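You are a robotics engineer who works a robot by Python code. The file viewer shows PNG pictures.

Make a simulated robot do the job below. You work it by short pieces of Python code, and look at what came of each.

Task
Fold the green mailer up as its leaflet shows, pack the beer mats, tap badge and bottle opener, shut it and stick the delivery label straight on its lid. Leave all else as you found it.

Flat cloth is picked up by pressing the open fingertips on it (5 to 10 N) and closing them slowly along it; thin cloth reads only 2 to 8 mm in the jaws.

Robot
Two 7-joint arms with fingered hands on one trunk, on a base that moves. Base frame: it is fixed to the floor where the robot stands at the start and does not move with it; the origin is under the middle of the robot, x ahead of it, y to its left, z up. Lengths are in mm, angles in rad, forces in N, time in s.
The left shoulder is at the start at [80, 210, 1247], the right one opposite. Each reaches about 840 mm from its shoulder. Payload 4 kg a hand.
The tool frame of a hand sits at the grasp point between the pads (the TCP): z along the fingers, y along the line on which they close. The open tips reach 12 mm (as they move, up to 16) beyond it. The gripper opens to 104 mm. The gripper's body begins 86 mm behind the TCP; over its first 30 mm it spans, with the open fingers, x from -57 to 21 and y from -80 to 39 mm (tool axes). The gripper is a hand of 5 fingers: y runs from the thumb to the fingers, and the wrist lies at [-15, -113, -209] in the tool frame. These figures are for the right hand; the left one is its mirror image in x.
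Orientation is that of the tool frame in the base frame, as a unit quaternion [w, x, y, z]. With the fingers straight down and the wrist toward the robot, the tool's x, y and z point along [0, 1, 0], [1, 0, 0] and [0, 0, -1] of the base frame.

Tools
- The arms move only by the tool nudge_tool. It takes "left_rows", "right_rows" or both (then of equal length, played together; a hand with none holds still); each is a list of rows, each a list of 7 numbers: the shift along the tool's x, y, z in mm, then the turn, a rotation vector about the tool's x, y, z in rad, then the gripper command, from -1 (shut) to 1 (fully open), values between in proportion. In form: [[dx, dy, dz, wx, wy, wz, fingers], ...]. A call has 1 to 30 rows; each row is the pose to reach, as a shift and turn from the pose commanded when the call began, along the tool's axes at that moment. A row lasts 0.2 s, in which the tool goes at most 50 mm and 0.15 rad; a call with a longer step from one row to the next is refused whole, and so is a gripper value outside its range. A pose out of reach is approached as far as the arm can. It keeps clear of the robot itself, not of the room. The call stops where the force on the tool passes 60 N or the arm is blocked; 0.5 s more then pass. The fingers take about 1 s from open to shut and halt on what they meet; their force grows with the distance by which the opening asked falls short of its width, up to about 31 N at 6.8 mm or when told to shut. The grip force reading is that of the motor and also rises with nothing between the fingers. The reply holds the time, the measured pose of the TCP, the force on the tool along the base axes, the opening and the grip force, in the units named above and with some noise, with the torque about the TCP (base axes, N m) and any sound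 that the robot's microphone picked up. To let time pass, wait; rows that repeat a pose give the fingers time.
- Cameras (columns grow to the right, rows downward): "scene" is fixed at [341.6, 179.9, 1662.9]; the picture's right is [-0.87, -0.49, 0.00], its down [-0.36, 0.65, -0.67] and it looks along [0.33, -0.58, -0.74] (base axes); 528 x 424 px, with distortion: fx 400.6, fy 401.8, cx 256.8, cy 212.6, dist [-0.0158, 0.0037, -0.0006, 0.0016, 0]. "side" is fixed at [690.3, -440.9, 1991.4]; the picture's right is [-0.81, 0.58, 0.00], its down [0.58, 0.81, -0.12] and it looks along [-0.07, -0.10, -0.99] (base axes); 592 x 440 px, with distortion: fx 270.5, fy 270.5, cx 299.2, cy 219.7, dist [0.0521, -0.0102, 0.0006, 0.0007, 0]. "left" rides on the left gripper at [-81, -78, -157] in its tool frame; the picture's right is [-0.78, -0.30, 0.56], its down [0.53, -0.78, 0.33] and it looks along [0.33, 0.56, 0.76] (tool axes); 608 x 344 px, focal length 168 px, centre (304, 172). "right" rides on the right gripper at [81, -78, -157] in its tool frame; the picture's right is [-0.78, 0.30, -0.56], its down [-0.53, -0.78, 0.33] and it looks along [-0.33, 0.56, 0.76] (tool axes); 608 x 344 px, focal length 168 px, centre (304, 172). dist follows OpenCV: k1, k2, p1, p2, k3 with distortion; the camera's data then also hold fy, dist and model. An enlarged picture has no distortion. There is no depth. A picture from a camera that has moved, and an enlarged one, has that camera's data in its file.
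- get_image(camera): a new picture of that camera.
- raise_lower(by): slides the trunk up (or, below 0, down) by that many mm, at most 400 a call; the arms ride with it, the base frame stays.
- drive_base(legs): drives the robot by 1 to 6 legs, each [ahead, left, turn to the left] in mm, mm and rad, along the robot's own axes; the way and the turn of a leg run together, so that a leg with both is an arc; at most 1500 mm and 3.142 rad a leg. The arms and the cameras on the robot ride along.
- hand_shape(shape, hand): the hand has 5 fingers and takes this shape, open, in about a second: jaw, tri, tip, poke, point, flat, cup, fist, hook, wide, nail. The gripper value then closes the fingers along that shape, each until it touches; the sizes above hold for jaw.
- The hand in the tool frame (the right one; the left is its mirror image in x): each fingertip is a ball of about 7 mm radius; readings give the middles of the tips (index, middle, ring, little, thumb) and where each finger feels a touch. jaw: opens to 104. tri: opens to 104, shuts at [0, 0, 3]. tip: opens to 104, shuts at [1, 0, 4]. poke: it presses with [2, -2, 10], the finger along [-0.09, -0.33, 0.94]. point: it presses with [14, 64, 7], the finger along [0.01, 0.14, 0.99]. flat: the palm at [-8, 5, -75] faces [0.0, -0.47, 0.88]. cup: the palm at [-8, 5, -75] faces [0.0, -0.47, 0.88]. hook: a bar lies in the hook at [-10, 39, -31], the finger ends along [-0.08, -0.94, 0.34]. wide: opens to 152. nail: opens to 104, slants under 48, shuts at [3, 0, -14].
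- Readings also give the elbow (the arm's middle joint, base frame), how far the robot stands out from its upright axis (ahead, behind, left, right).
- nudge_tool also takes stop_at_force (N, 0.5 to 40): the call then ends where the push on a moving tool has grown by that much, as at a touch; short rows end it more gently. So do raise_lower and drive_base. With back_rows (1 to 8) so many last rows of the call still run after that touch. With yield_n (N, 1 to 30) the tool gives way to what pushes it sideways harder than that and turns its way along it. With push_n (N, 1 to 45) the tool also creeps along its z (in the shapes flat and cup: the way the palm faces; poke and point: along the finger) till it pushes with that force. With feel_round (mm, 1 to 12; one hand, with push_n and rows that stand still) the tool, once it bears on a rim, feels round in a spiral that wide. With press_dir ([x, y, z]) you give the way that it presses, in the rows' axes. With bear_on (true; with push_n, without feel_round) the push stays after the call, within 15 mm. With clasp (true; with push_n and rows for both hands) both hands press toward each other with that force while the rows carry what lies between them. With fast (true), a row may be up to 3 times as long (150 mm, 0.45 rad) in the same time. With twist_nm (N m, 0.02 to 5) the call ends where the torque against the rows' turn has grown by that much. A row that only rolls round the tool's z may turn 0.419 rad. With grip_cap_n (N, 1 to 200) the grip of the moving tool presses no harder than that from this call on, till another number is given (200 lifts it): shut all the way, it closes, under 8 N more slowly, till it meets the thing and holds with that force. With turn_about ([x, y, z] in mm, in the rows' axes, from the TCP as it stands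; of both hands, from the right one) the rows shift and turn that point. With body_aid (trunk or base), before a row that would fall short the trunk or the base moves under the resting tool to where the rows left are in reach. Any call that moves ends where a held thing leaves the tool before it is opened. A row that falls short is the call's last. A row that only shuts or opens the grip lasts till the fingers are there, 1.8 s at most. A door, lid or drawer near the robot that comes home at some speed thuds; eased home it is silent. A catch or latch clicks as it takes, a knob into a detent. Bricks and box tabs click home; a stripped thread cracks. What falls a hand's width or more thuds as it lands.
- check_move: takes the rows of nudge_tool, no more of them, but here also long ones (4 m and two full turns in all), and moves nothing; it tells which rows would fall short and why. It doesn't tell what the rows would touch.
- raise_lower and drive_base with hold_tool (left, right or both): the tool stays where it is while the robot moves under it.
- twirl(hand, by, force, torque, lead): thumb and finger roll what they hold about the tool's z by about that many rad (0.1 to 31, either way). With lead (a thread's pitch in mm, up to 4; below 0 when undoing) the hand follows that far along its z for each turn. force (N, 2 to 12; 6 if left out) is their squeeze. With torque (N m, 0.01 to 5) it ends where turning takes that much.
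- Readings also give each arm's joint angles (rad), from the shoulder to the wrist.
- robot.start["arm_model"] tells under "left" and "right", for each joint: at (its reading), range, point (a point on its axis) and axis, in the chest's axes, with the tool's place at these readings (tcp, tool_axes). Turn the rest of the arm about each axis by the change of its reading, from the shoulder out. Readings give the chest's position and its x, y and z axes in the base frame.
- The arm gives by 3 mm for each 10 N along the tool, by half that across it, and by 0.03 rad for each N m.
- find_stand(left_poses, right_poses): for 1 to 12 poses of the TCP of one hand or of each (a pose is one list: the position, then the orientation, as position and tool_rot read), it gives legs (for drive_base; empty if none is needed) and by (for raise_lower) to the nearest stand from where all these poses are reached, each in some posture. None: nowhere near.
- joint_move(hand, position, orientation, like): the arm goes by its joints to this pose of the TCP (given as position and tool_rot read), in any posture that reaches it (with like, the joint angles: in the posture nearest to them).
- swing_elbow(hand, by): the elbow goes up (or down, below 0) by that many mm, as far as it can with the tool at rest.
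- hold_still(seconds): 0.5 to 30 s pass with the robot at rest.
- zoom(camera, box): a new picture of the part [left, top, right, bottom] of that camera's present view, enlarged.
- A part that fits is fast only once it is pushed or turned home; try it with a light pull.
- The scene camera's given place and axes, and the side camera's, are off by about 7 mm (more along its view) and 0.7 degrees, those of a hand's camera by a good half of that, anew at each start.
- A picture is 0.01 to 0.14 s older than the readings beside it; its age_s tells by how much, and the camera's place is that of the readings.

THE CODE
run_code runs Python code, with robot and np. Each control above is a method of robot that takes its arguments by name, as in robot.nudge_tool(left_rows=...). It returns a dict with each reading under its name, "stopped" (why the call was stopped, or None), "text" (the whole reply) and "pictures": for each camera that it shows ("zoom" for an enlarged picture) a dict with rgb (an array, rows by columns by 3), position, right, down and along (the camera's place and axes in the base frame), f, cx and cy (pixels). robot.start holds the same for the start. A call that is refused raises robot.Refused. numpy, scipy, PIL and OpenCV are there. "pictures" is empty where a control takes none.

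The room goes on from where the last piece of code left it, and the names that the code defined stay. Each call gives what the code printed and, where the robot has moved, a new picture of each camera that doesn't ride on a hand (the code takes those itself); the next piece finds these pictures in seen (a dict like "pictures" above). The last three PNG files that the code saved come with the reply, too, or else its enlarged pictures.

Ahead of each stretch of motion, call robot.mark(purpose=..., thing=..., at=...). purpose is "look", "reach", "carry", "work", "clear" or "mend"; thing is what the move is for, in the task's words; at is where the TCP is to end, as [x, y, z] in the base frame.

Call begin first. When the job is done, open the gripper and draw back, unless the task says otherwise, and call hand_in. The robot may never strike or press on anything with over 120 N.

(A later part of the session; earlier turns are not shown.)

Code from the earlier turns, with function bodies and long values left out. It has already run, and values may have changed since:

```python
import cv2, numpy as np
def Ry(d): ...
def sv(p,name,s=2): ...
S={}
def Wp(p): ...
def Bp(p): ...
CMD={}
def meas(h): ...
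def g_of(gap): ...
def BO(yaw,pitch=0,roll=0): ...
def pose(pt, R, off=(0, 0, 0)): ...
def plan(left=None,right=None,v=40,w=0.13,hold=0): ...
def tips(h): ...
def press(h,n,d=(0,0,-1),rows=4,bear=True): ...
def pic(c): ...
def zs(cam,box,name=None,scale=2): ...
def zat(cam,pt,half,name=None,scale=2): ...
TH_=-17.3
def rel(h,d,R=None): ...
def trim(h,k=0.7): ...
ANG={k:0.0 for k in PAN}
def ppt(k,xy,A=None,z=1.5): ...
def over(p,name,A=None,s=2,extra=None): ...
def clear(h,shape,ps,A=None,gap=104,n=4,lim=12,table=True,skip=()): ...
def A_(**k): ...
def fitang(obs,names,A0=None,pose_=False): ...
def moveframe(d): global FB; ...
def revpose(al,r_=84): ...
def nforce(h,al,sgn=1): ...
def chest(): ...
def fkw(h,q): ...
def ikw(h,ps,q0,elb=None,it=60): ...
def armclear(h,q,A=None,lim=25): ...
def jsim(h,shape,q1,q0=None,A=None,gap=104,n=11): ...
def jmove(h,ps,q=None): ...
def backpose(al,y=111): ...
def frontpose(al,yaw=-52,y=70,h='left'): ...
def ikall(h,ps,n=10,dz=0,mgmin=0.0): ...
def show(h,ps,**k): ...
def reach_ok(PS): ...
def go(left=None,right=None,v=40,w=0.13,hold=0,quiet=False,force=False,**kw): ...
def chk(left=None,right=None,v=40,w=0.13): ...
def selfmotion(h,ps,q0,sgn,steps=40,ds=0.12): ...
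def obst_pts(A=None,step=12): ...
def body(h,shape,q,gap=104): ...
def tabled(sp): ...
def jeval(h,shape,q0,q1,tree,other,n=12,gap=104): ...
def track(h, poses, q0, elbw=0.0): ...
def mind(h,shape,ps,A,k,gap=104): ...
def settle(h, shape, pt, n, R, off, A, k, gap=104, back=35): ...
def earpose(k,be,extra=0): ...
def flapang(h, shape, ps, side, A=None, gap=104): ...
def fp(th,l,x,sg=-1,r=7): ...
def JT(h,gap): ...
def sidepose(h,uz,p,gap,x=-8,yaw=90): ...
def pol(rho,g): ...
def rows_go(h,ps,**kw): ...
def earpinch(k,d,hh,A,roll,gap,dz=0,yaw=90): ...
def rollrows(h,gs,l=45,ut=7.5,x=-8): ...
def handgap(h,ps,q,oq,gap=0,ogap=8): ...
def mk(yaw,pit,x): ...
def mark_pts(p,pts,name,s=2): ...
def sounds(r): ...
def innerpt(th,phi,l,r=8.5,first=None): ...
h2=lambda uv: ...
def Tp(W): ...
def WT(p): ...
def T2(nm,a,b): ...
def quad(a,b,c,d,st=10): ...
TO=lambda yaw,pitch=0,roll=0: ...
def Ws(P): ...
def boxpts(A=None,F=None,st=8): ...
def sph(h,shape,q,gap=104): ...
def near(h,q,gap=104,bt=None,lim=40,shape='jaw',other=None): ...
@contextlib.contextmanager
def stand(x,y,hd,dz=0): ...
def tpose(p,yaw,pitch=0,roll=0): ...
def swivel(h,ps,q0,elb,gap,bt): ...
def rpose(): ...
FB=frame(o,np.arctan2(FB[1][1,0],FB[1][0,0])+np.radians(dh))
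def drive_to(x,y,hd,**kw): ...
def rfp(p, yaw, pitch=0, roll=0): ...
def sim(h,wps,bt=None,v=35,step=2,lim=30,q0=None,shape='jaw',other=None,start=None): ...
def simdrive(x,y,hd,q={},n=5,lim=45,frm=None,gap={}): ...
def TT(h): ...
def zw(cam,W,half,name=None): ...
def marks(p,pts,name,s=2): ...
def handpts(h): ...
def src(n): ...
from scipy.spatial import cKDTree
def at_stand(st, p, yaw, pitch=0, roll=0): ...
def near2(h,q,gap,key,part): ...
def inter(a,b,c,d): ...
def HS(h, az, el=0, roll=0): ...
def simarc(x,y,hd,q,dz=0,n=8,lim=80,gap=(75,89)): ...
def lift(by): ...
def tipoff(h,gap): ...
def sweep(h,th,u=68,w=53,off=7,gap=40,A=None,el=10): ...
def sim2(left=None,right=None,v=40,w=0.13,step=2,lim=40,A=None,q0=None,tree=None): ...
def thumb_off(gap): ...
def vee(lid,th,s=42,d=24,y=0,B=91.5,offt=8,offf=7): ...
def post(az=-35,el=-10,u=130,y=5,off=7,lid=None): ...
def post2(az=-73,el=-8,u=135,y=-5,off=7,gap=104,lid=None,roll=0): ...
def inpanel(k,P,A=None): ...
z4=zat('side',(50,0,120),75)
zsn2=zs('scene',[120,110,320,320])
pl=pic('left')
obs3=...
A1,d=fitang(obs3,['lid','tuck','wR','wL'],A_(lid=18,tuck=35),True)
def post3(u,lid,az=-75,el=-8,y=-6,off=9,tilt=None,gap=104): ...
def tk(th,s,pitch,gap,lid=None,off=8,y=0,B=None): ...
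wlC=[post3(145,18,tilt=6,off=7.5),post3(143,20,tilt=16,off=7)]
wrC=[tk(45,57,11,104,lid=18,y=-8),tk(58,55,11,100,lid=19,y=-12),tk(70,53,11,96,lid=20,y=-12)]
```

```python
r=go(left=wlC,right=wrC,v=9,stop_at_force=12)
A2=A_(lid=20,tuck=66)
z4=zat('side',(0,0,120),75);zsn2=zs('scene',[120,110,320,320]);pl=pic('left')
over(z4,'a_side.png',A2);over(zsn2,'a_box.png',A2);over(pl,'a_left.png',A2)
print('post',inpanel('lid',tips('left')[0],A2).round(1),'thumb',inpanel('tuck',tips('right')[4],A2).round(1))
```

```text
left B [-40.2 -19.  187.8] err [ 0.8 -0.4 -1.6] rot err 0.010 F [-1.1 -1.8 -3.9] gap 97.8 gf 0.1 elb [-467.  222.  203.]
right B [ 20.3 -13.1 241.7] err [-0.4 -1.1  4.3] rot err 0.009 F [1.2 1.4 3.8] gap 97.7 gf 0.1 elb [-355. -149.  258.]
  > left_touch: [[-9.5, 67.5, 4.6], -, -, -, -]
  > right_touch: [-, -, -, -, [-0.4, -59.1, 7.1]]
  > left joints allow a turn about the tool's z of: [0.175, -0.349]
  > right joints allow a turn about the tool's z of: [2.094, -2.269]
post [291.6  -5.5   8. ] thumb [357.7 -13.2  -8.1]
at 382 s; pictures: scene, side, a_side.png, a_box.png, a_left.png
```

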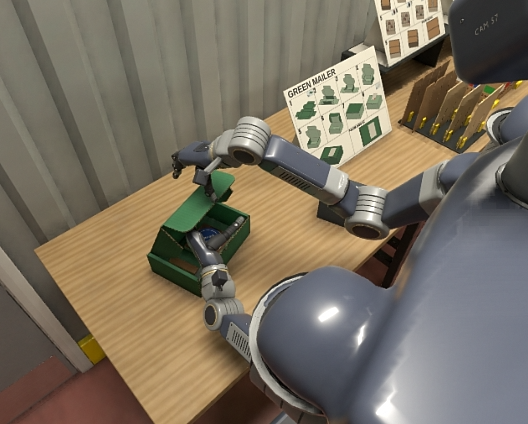

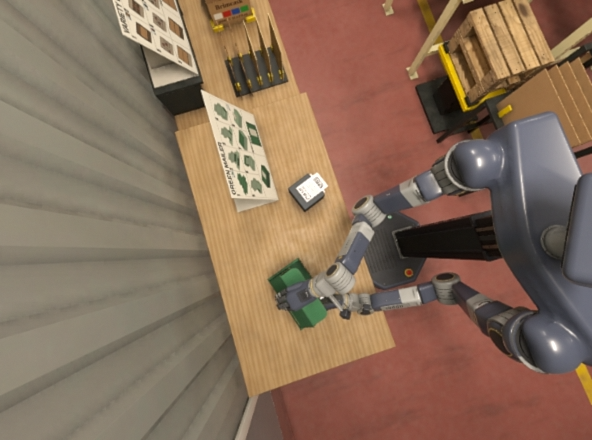

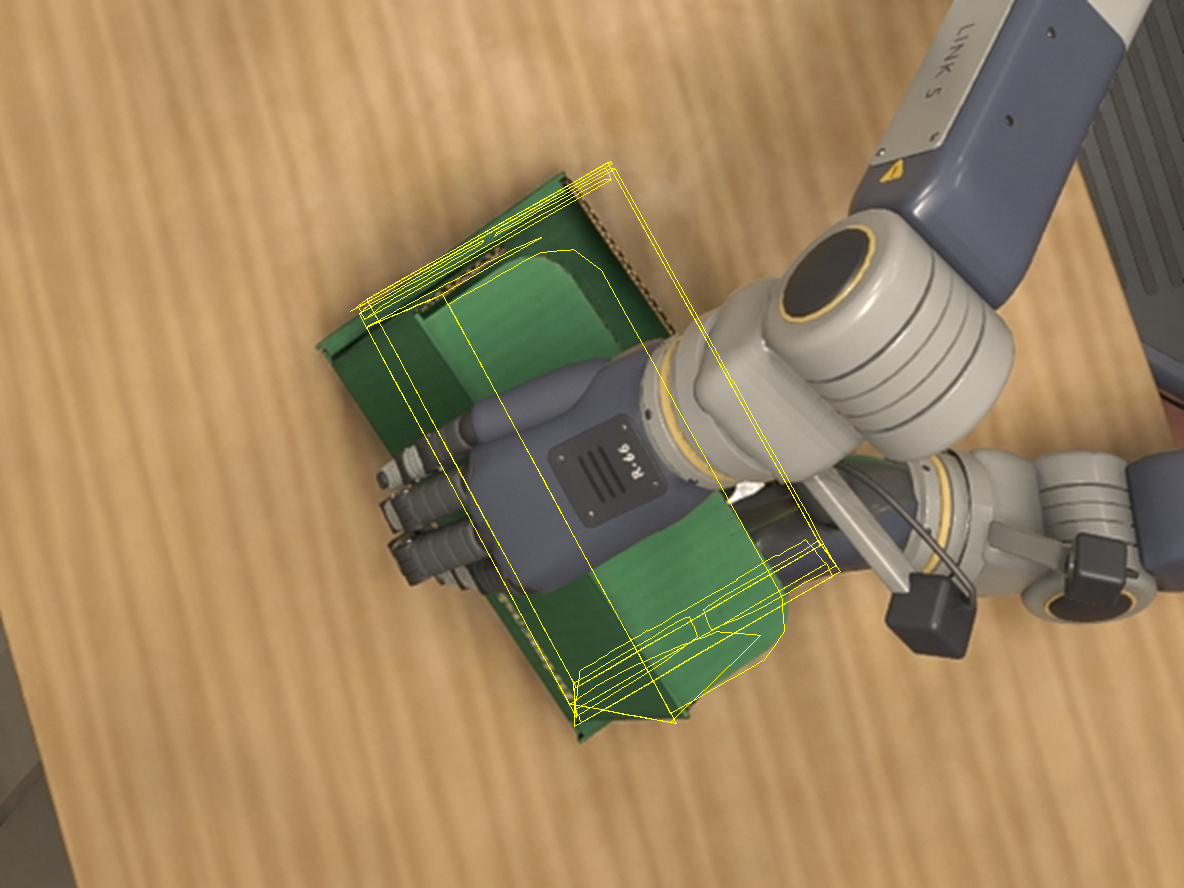

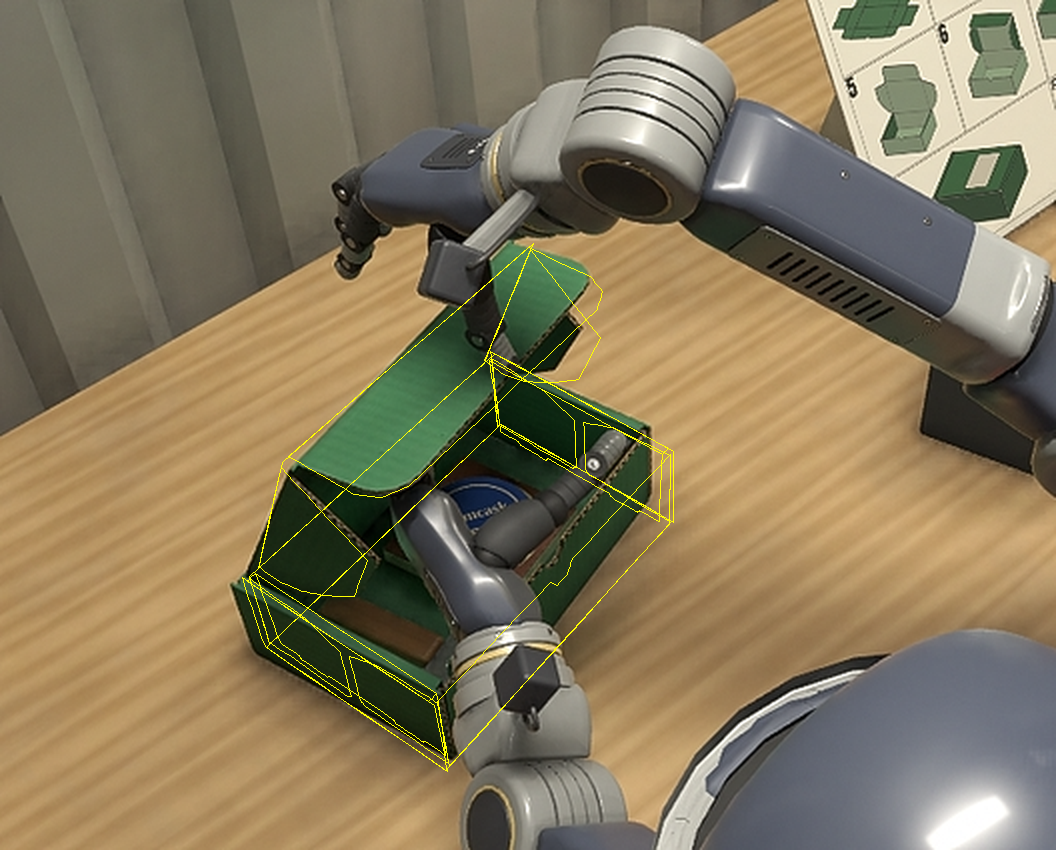

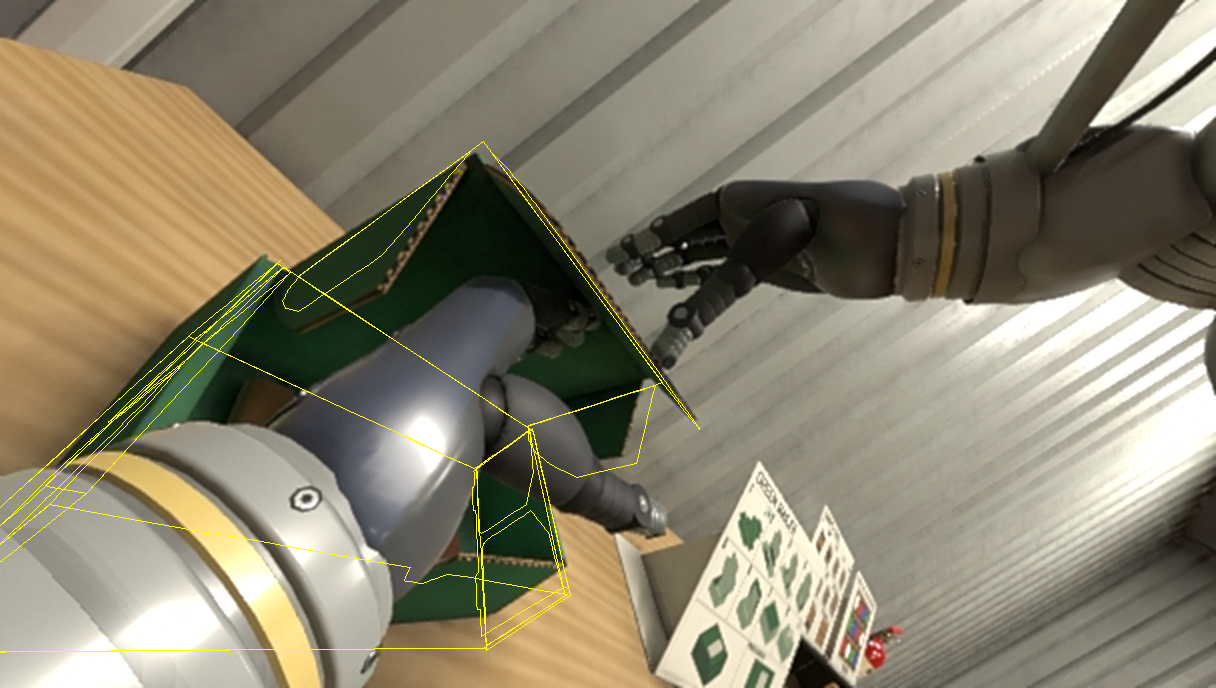

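```python
obs3=[(z4,'oR',(77.8,-194),(316,348)),(z4,'oR',(-77.8,-194),(565,172)),(z4,'oL',(77.8,194),(580,742)),(z4,'lid',(302,-107.5),(415,315)),(z4,'lid',(302,107.5),(690,717)),(z4,'wR',(272,-173),(503,250)),
(zsn2,'oL',(77.8,194),(230,587)),(zsn2,'oR',(-77.8,-194),(650,429)),(zsn2,'wR',(272,-173),(581,327)),(zsn2,'wL',(272,173),(372,561)),(zsn2,'lid',(302,107.5),(290,468)),(zsn2,'lid',(302,-107.5),(512,241)),(zsn2,'tuck',(366,-94),(590,282)),
(pl,'lid',(302,107.5),(473,153)),(pl,'oL',(77.8,194),(263,255)),(pl,'tuck',(367,-92),(699,420))]
A1,d=fitang(obs3,['lid','tuck','wR','wL'],A_(lid=22,tuck=60),True)
moveframe(d);ANG.update(lid=A1['lid'],tuck=A1['tuck']);bt=cKDTree(boxpts())
print(Tp(FB[0]).round(1),np.degrees(np.arctan2(FB[1][1,0],FB[1][0,0]))-TH_)
print('post',inpanel('lid',tips('left')[0]).round(1),'thumb',inpanel('tuck',tips('right')[4]).round(1))
z4=zat('side',(0,0,120),75);zsn2=zs('scene',[120,110,320,320])
over(z4,'a_side.png');over(zsn2,'a_box.png')
print(clear('left','jaw',meas('left'),gap=100,lim=40,n=6),'|',clear('left','jaw',meas('left'),A_(tuck=85),gap=100,lim=40))
print(np.round(S['left_joint angles'],2),np.round(S['right_joint angles'],2))
```

```text
{'lid': np.float64(23.3), 'tuck': np.float64(60.2), 'wR': np.float64(89.6), 'wL': np.float64(93.3)} [12.7  0.3  5.6] res mm [ 1.1  0.5 -0.   1.7  0.2 -0.8  0.4 -0.2 -0.9 -0.   0.4 -1.1  1.6 -1.1 -0.3 -0.5  0.1  1.   3.3  1.1 -0.   2.2  0.3 -1.1 -0.9 -0.3  1.5 -3.1  2.2
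 -2.3 -5.7 -1.2]
[ 315.  -336.2 -780.3] 16.835816536787235
post [297.3  -6.2  12.1] thumb [364.3  -8.7  -8.5]
tuck:1(idx2) lid:6(idx1) wL:18(palm) F:35(flange) oL:36(flange) rL:37(flange) | tuck:-6(palm) lid:6(idx1) wL:18(palm) F:35(flange)
[ 1.69 -0.22 -1.64  1.18  2.29 -0.77 -1.  ] [-0.14  0.73 -0.49  1.46  0.   -1.34  0.42]
at 384 s; pictures: a_side.png, a_box.png
```

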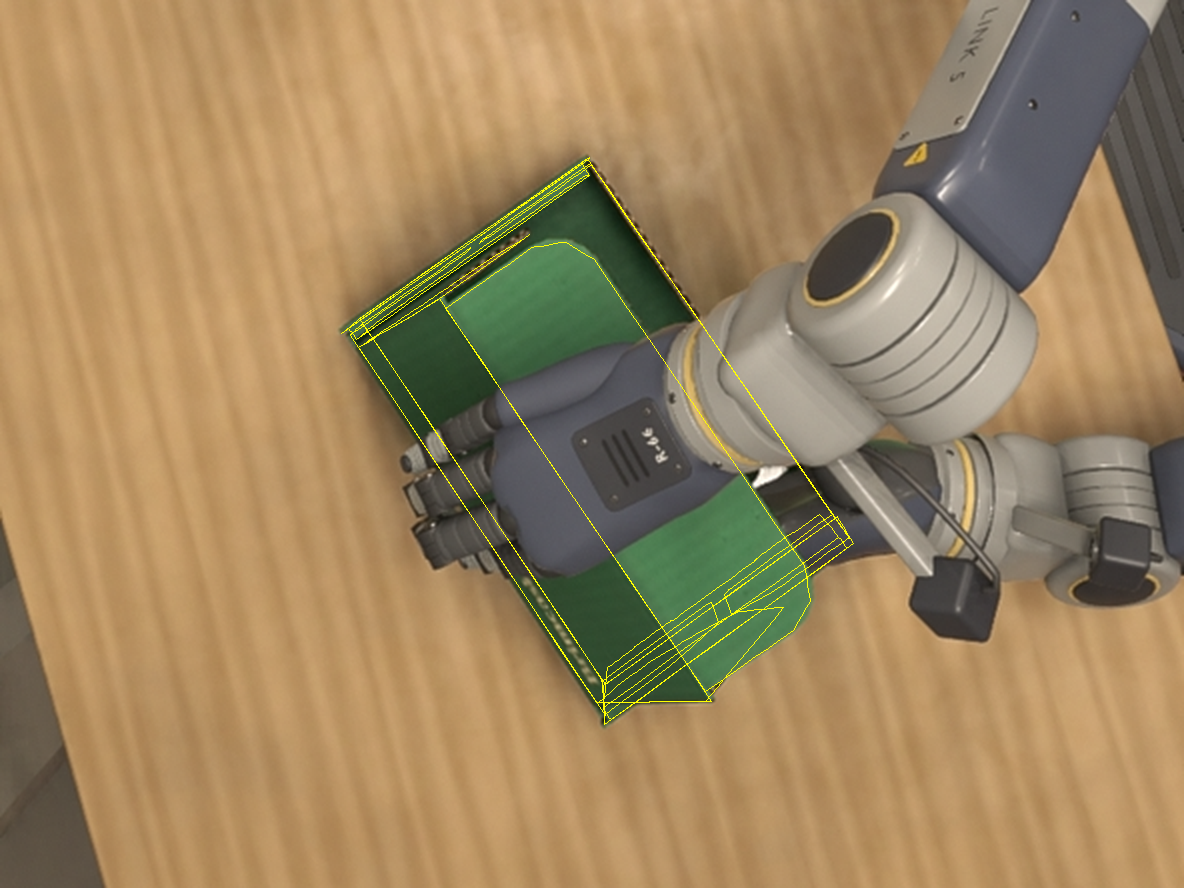

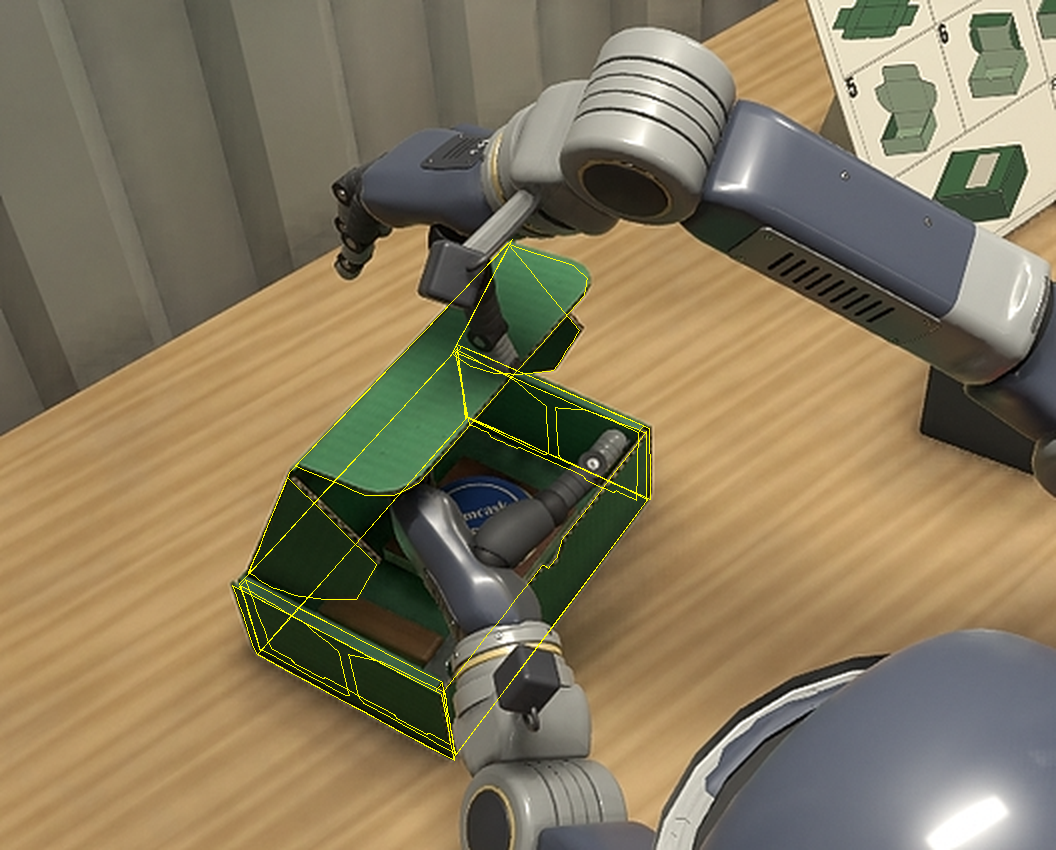

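```python
wrD=[tk(68,59,11,96,y=-6,off=6),tk(77,55,11,92,y=-3,off=5)]
wlD=[rel('left',(0,0,-3))]
r=go(left=wlD,right=wrD,v=8,stop_at_force=12)
A2=A_(tuck=75)
z4=zat('side',(0,0,120),75);zsn2=zs('scene',[120,110,320,320]);pl=pic('left')
over(z4,'a_side.png',A2);over(zsn2,'a_box.png',A2);over(pl,'a_left.png',A2)
print('post',inpanel('lid',tips('left')[0],A2).round(1),'thumb',inpanel('tuck',tips('right')[4],A2).round(1))
```

```text
left B [-55.3 -12.6 186.2] err [-0.1  0.9 -0.2] rot err 0.012 F [-0.2  1.  -3.7] gap 97.8 gf 0.0 elb [-456.  269.  202.]
right B [  7.2  -4.5 222.5] err [-1.7 -1.5  1.8] rot err 0.011 F [ 0.1 -0.9  3.9] gap 90.1 gf 0.0 elb [-386. -117.  259.]
  > left_touch: [[-10.0, 59.3, 3.2], -, -, -, -]
  > right_touch: [-, -, -, -, [3.8, -54.2, 10.8]]
  > left joints allow a turn about the tool's z of: [0.175, -0.349]
  > right joints allow a turn about the tool's z of: [2.094, -2.094]
post [295.8  -4.6  15.2] thumb [352.9  -5.5  -4.4]
at 388 s; pictures: scene, side, a_side.png, a_box.png, a_left.png
```

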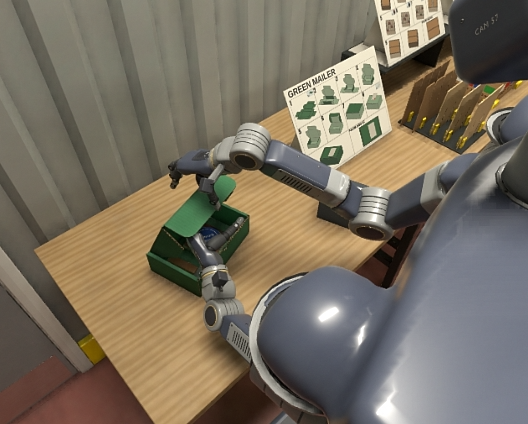

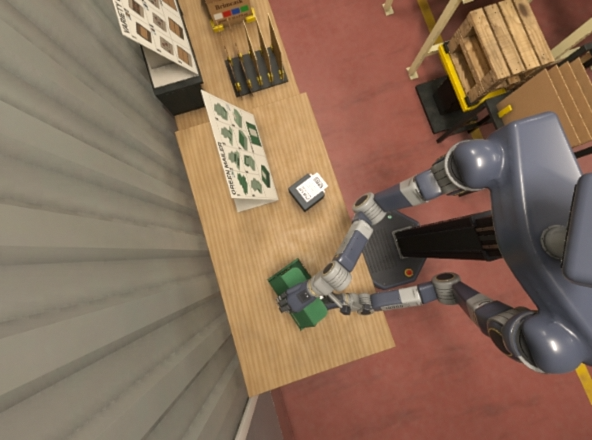

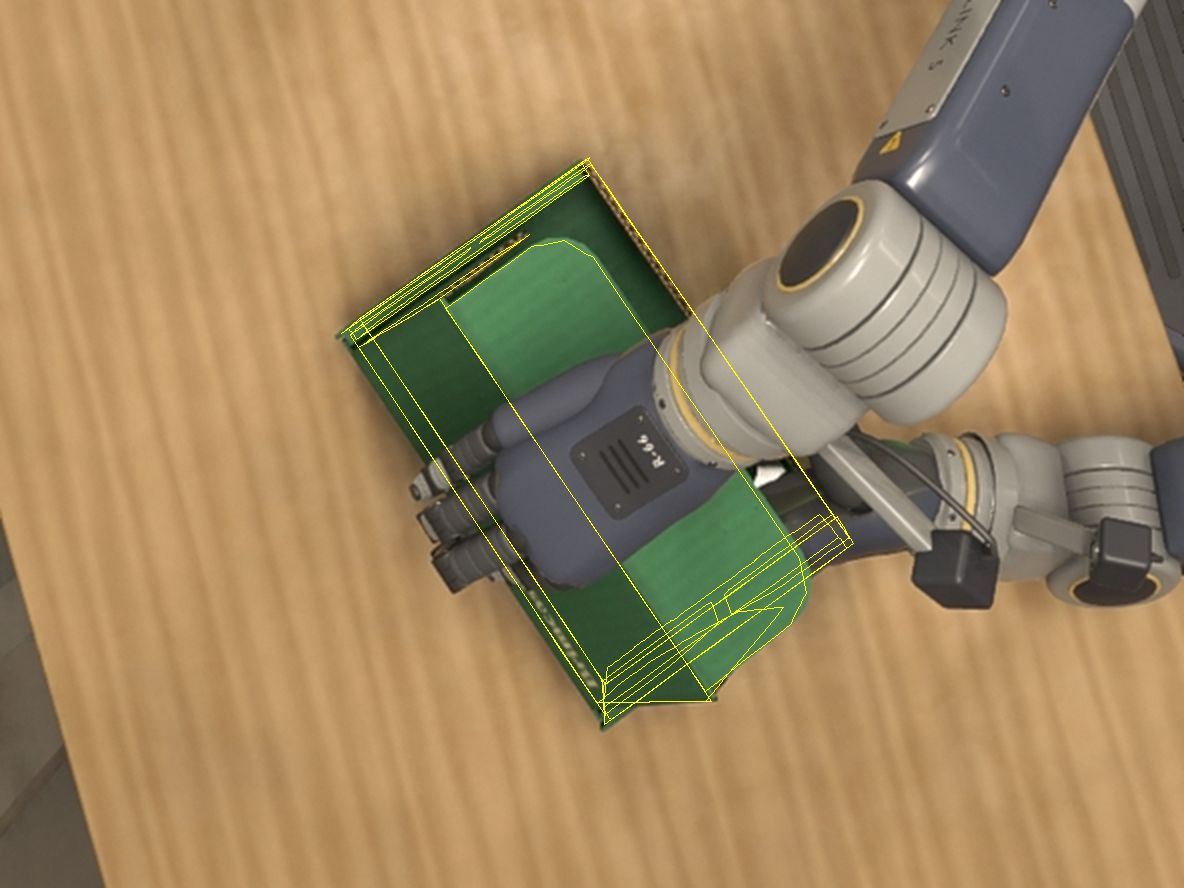

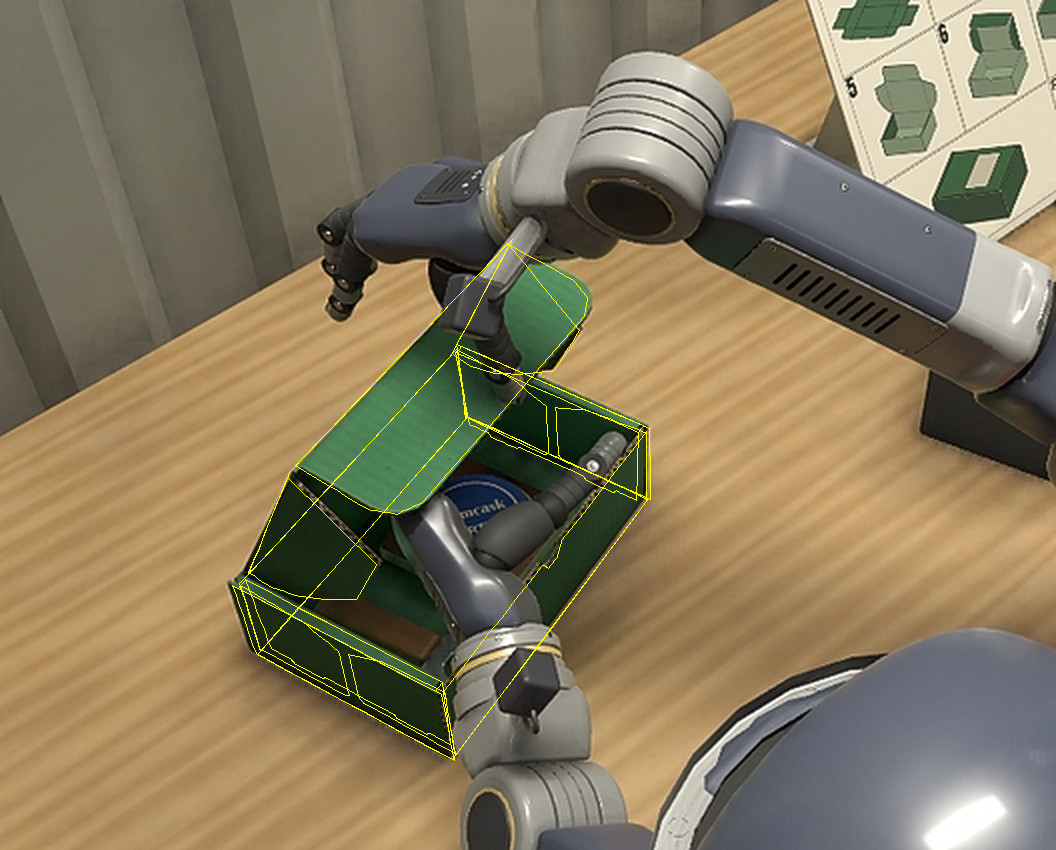

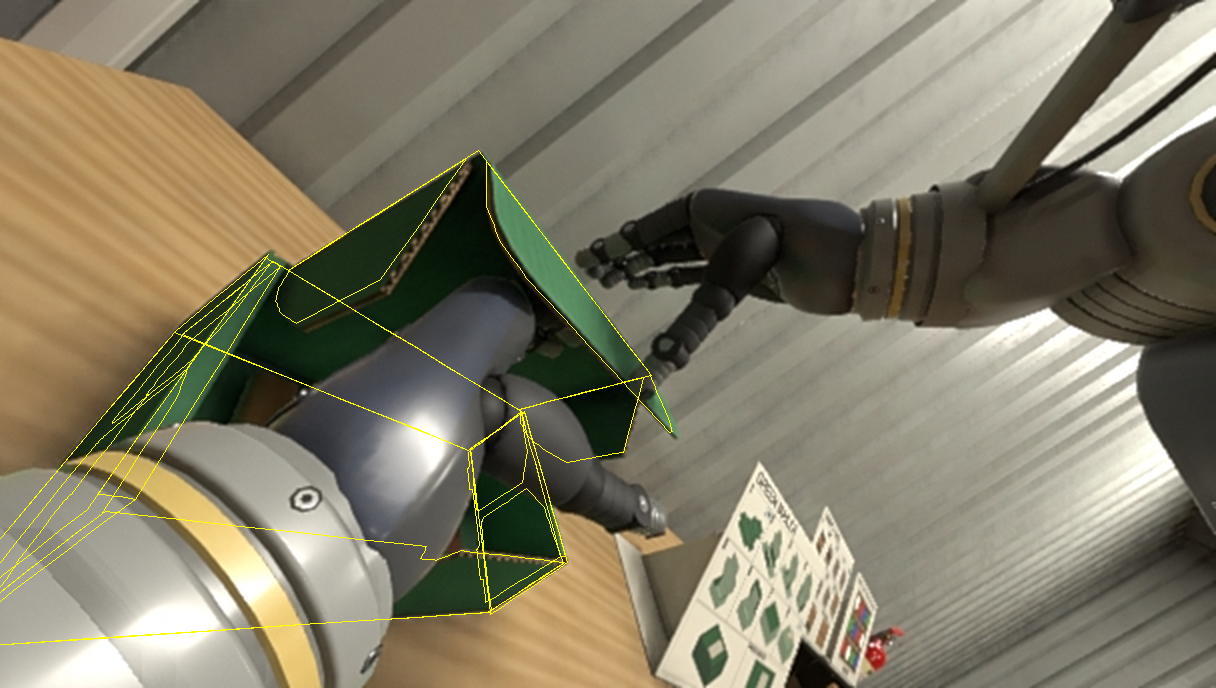

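```python
moveframe([2,0.5,0]);ANG.update(tuck=76,lid=23.8,wR=90,wL=93);bt=cKDTree(boxpts())
RL0=CMD['left'][1]
def hold_wall(z,y=116.5,x=-55,gap=26): return pose((x,y,z),BO(-90,38),(5,gap/2+7,3.5))+(g_of(gap),)
wlE=[(Wp((-70,-5,172)),RL0,g_of(40)),(Wp((-88,60,160)),HS('left',-84,5,0),g_of(20)),(Wp((-85,135,150)),HS('left',-90,30,0)),hold_wall(112,y=122,x=-60),hold_wall(92)]
Q=sim2(wlE,None,v=30,step=1)
print(reach_ok(plan(wlE,None,30,.13))[1][:200]);print(Q['left'].round(2))
print(clear('left','jaw',hold_wall(84.5),gap=26,lim=30,n=8))
for ld in(23,40,55,68): print(ld,clear('left','jaw',hold_wall(84.5),A_(lid=ld,tuck=114),gap=26,lim=30,n=3,skip=('oL','rL','iL','eFL','eBL','F')))
```

```text
0 L[-62. -11. 181.] e0 m0.21 box:4(idx2) other:19(idx2) | 
1 L[-67.  -7. 176.] e0 m0.26 box:8(idx2) other:12(idx2) | 
2 L[-72.   1. 171.] e0 m0.42 box:12(idx2) other:17(idx2) | 
3 L[-78.  25. 166.] e0 m0.66 box:9(mid0) other:35(idx2) | 
4 L[-85.  50. 162.] e0 m0.76 box:15(mid0) | 
5 L[-88.  72. 158.] e0 m0.79 box:17(mid0) | 
6 L[-87.  94. 155.] e0 m0.80 box:24(idx1) | 
7 L[-86. 116. 153.] e0 m0.80 box:27(idx2) | 
8 L[-85. 135. 150.] e0 m0.76 box:34(idx2) | 
9 L[-83. 135. 146.] e0 m0.81 box:33(idx2) | 
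10 L[-82. 136. 142.] e0 m0.81 box:33(idx2) | 
11 L[-80. 136. 138.] e0 m0.81 box:32(idx2) | 
12 L[-78. 137. 134.] e0 m0.82 box:33(idx2) | 
13 L[-77. 137. 130.] e0 m0.80 box:34(idx2) | 
14 L[-75. 137. 127.] e0 m0.76 box:33(mid2) | 
15 L[-74. 138. 123.] e0 m0.73 box:32(ring2) | 
16 L[-72. 138. 119.] e0 m0.69 box:29(ring2) | 
17 L[-70. 139. 115.] e0 m0.66 box:26(ring2) | 
18 L[-69. 139. 111.] e0 m0.63 box:23(ring2) | 
19 L[-67. 139. 107.] e0 m0.59 box:22(ring2) | 
20 L[-65. 140. 104.] e0 m0.56 box:20(ring2) | 
21 L[-60. 134.  82.] e0 m0.59 box:8(mid2) | 
every row is in reach
left fingertips at the last pose, as now bent (base frame): [[723.0, -223.0, 899.0], [740.0, -223.0, 896.0], [757.0, -221.0, 899.0], [772.0, -208.0, 913.0], [730.0, -128.0, 825.0
[ 0.84  0.4  -0.71  1.07  1.59 -1.42 -1.72]
rL:-1(mid2) oL:0(mid2) iL:1(mid2) eFL:4(idx2) F:6(idx2) wL:17(lit2)
23 wL:18(lit2)
40 wL:7(ring2) tuck:27(mid0)
55 wL:3(mid2) tuck:18(mid1) lid:22(ring0)
68 wL:2(mid2) tuck:7(idx2) lid:14(ring1)
at 390 s; pictures: scene, side
```

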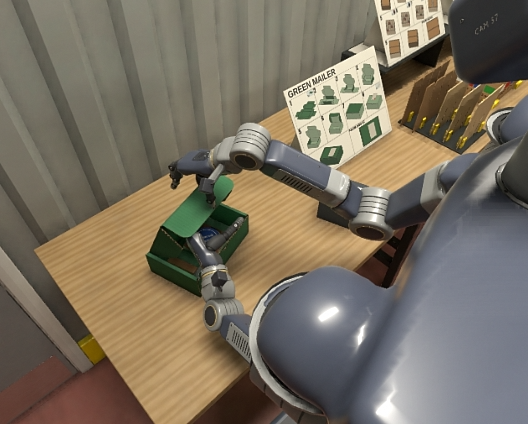

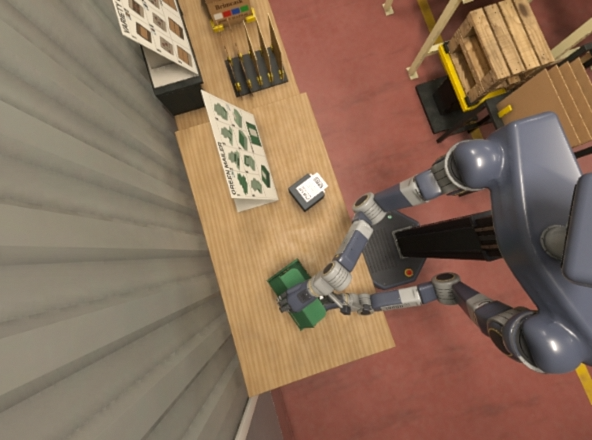

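```python
robot.mark(purpose='reach',thing='mailer side wall (to hold the tray)',at=[float(x) for x in hold_wall(84.5)[0]])
wlE=[(Wp((-76,-6,168)),RL0,g_of(45)),(Wp((-96,60,158)),HS('left',-84,5,0),g_of(20)),(Wp((-88,135,150)),HS('left',-90,30,0)),hold_wall(112,y=122,x=-58),hold_wall(96,x=-53)]
r=go(left=wlE,v=30)
trim('left',0.9)
z4=zat('side',(0,0,120),75);zsn2=zs('scene',[120,110,320,320]);pl=pic('left')
over(z4,'a_side.png');over(zsn2,'a_box.png');over(pl,'a_left.png')
print(tips('left').round(1),FB[1].T@S['right_force'],'thumb',inpanel('tuck',tips('right')[4]).round(1))
```

```text
left B [-58.7 135.   85.3] err [-0.7  0.5 -1.1] rot err 0.002 F [ 0.2 -0.7  0.5] gap 26.3 gf 0.0 elb [-346.  371.  210.]
  > right_touch: [-, -, -, -, [0.4, -55.1, 9.0]]
  > left joints allow a turn about the tool's z of: [1.745, -4.189]
[[-65.5 117.   94.8]
 [-47.8 116.6  93.8]
 [-31.2 118.9  96.9]
 [-16.7 125.  109.2]
 [-58.8 149.9  70.4]] [-1.2  -0.21  1.5 ] thumb [359.8  -6.7  -4.5]
at 396 s; pictures: scene, side, a_side.png, a_box.png, a_left.png
```

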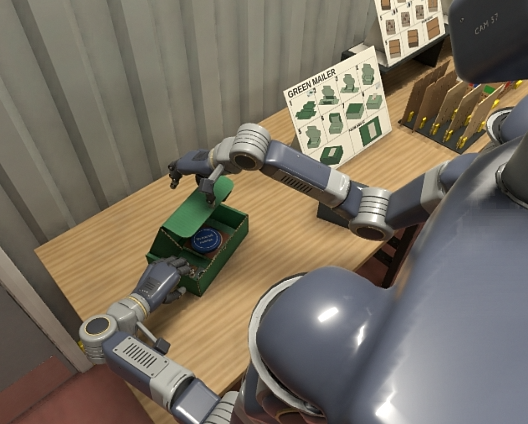

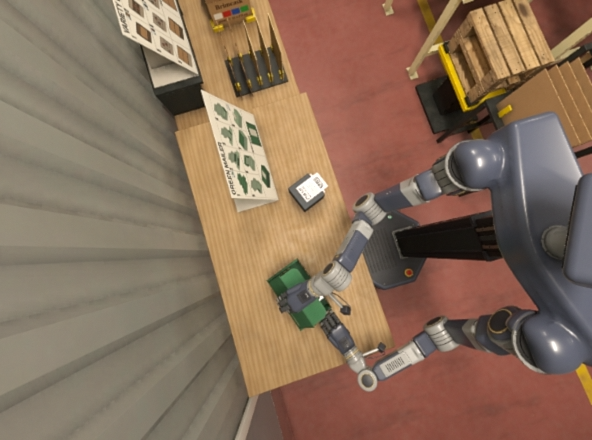

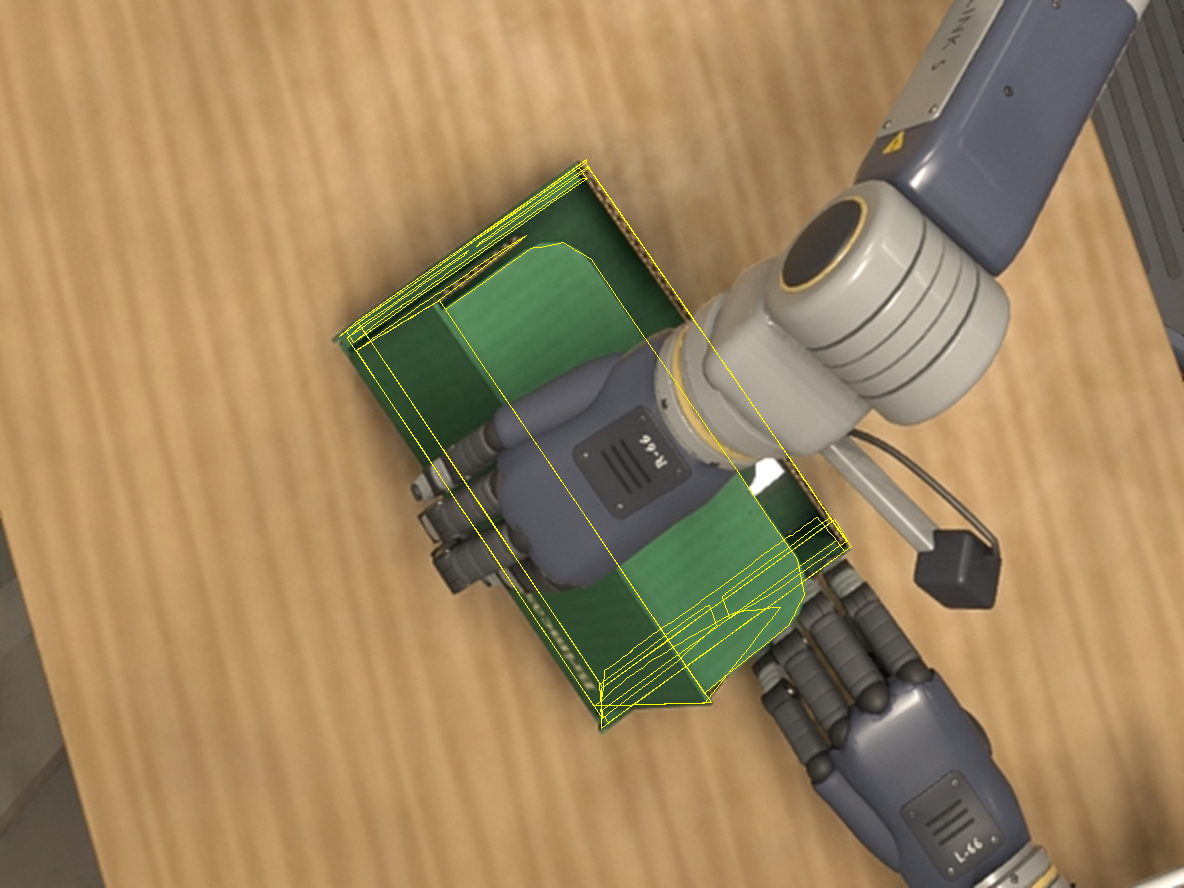

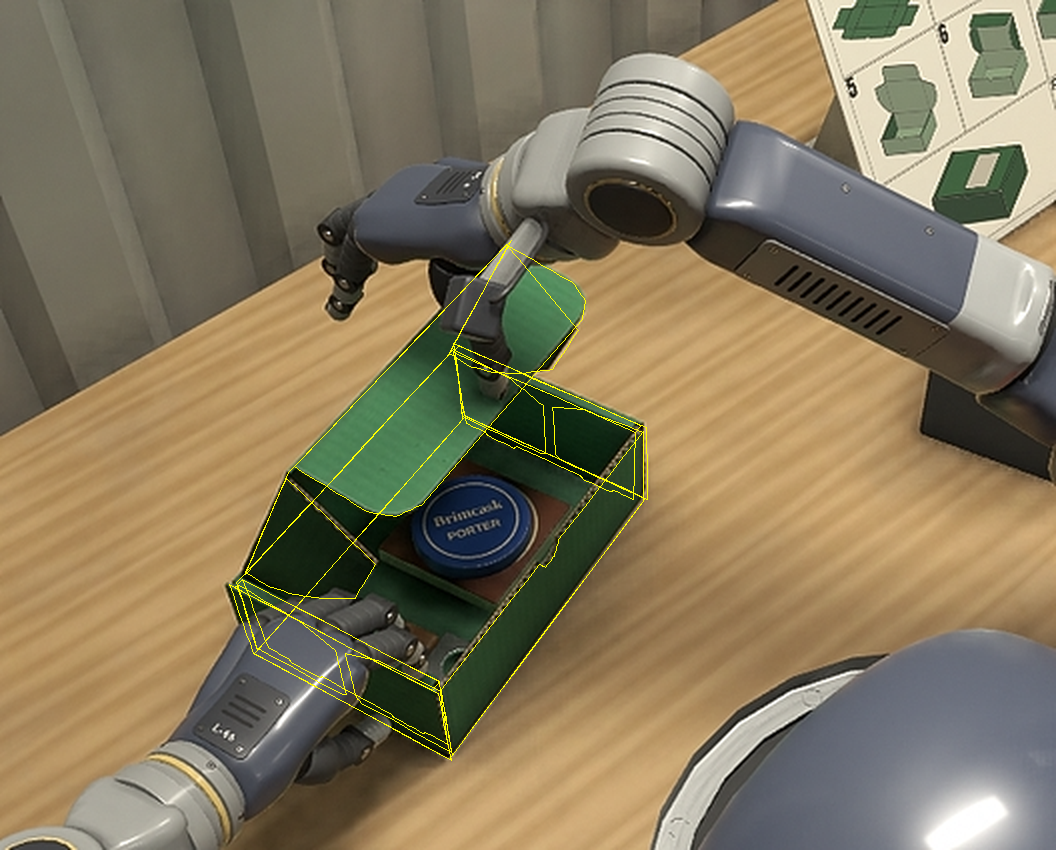

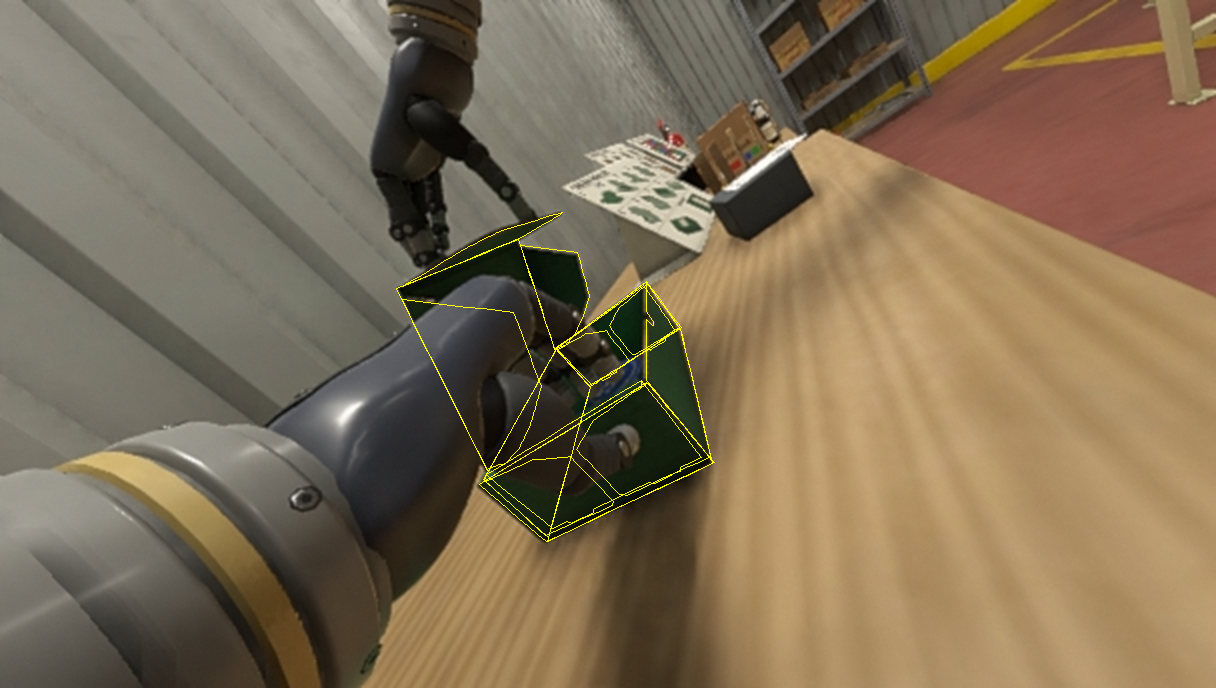

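```python
robot.mark(purpose='work',thing='tuck flap and lid',at=[float(x) for x in vee(68,114)[0][0]])
r=press('left',12,rows=8)
print(tips('left').round(1))
ANG.update(tuck=79,lid=23.3)
V=[(23.3,82,54,28,5,22),(23.5,90,51,27,5,8),(24.5,100,47,26,5,6),(25.5,108,44,25,5,6),(26.5,116,42,24,5,6)]
wrF=[]
for ld,th,s,d_,ot,of in V:
    ps,A,p,g=vee(ld,th,s,d_,y=-3,offt=ot,offf=of);wrF.append(ps);print(ld,th,Bp(ps[0]).round(0),round(p),round(g),clear('right','jaw',ps,A,gap=g,lim=25))
Q=sim2(None,wrF+[vee(ld,116,42,24,y=-3,offt=5,offf=6)[0] for ld in(40,55,68)],v=15,step=2,A=A_(lid=68,tuck=114),lim=15)
print(reach_ok(plan(None,wrF+[vee(ld,116,42,24,y=-3,offt=5,offf=6)[0] for ld in(40,55,68)],15,.13))[1][:200])
```

```text
left B [-59.3 136.5  75.3] err [ -0.7   1.5 -10.1] rot err 0.017 F [-3.7  1.6 13.1] gap 27.3 gf 0.1 elb [-340.  367.  209.]
  > left_mean force: [-1.68, 1.59, 8.2]
  > left_still pressing with: 12
  > left_touch: [-, [10.3, 20.1, 11.7], -, -, -]
  > right_mean force: [-0.46, -0.4, 1.88]
  > right_touch: [-, -, -, -, [0.0, -53.3, 9.7]]
  > left joints allow a turn about the tool's z of: [1.571, -4.363]
[[-66.2 118.7  85. ]
 [-48.9 116.8  85.6]
 [-31.9 120.5  87.3]
 [-17.5 126.9  99.6]
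 [-59.3 151.1  60.2]]
23.3 82 [  2.  -3. 202.] -4 72 tuck:-3(th2) lid:14(mid2)
23.5 90 [ -3.  -3. 197.] -4 55 tuck:-3(th2) lid:0(mid2)
24.5 100 [ -3.  -3. 193.] 2 46 tuck:-3(th2) lid:-2(mid2)
25.5 108 [ -2.  -3. 190.] 8 40 tuck:-3(th2) lid:-2(mid2)
26.5 116 [ -2.  -3. 187.] 15 35 tuck:-3(th2) lid:-1(mid2)
0 R[  5.  -3. 212.] e0 m0.67  | 
2 R[ -3.  -3. 196.] e0 m0.60  | 
4 R[ -2.  -3. 189.] e0 m0.85  | 
6 R[-19.  -3. 172.] e0 m1.01  | 
8 R[-38.  -3. 149.] e0 m1.00 box:-1(th2) | 
10 R[-51.  -3. 123.] e0 m0.93 box:-4(th2) | 
11 R[-56.  -3. 109.] e0 m0.26 box:-2(th2) | 
every row is in reach
right fingertips at the last pose, as now bent (base frame): [[764.0, -308.0, 928.0], [765.0, -325.0, 932.0], [762.0, -341.0, 935.0], [748.0, -357.0, 945.0], [703.0, -314.0, 844.
at 398 s; pictures: scene, side
```

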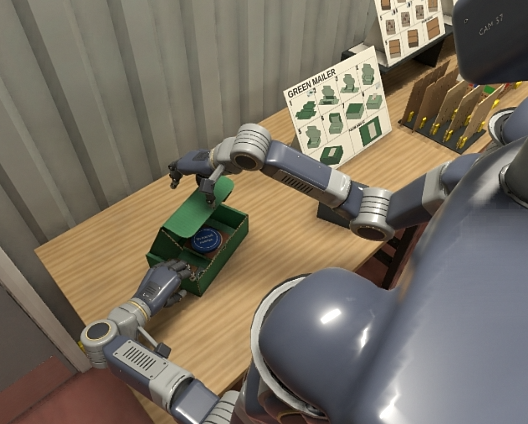

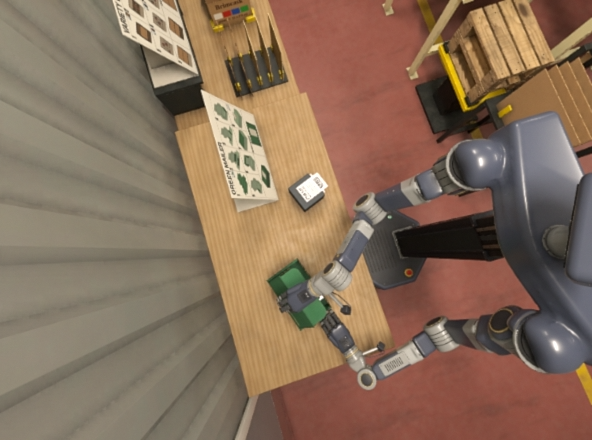

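```python
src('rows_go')
r=go(right=wrF[:3],v=8,w=0.05,hold=2,grip_cap_n=12)
A2=A_(lid=24.5,tuck=100)
zsn2=zs('scene',[120,110,320,320]);pl=pic('left')
over(zsn2,'a_box.png',A2);over(pl,'a_left.png',A2)
print('thumb',inpanel('tuck',tips('right')[4],A2).round(1),'fingers',[inpanel('lid',t,A2).round(1) for t in tips('right')[:3]])
```

```text
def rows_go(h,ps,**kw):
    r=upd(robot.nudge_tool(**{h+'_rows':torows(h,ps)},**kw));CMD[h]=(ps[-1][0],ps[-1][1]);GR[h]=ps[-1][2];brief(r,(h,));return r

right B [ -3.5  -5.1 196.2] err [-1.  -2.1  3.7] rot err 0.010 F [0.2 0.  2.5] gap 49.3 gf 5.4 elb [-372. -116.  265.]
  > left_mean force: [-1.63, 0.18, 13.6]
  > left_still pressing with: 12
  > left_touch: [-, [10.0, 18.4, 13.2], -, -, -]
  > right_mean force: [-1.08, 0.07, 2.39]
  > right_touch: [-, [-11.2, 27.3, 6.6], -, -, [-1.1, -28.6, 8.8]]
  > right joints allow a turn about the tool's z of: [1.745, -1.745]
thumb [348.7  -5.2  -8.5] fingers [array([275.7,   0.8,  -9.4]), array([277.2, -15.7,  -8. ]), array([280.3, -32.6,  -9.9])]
at 400 s; pictures: scene, side, a_box.png, a_left.png
```

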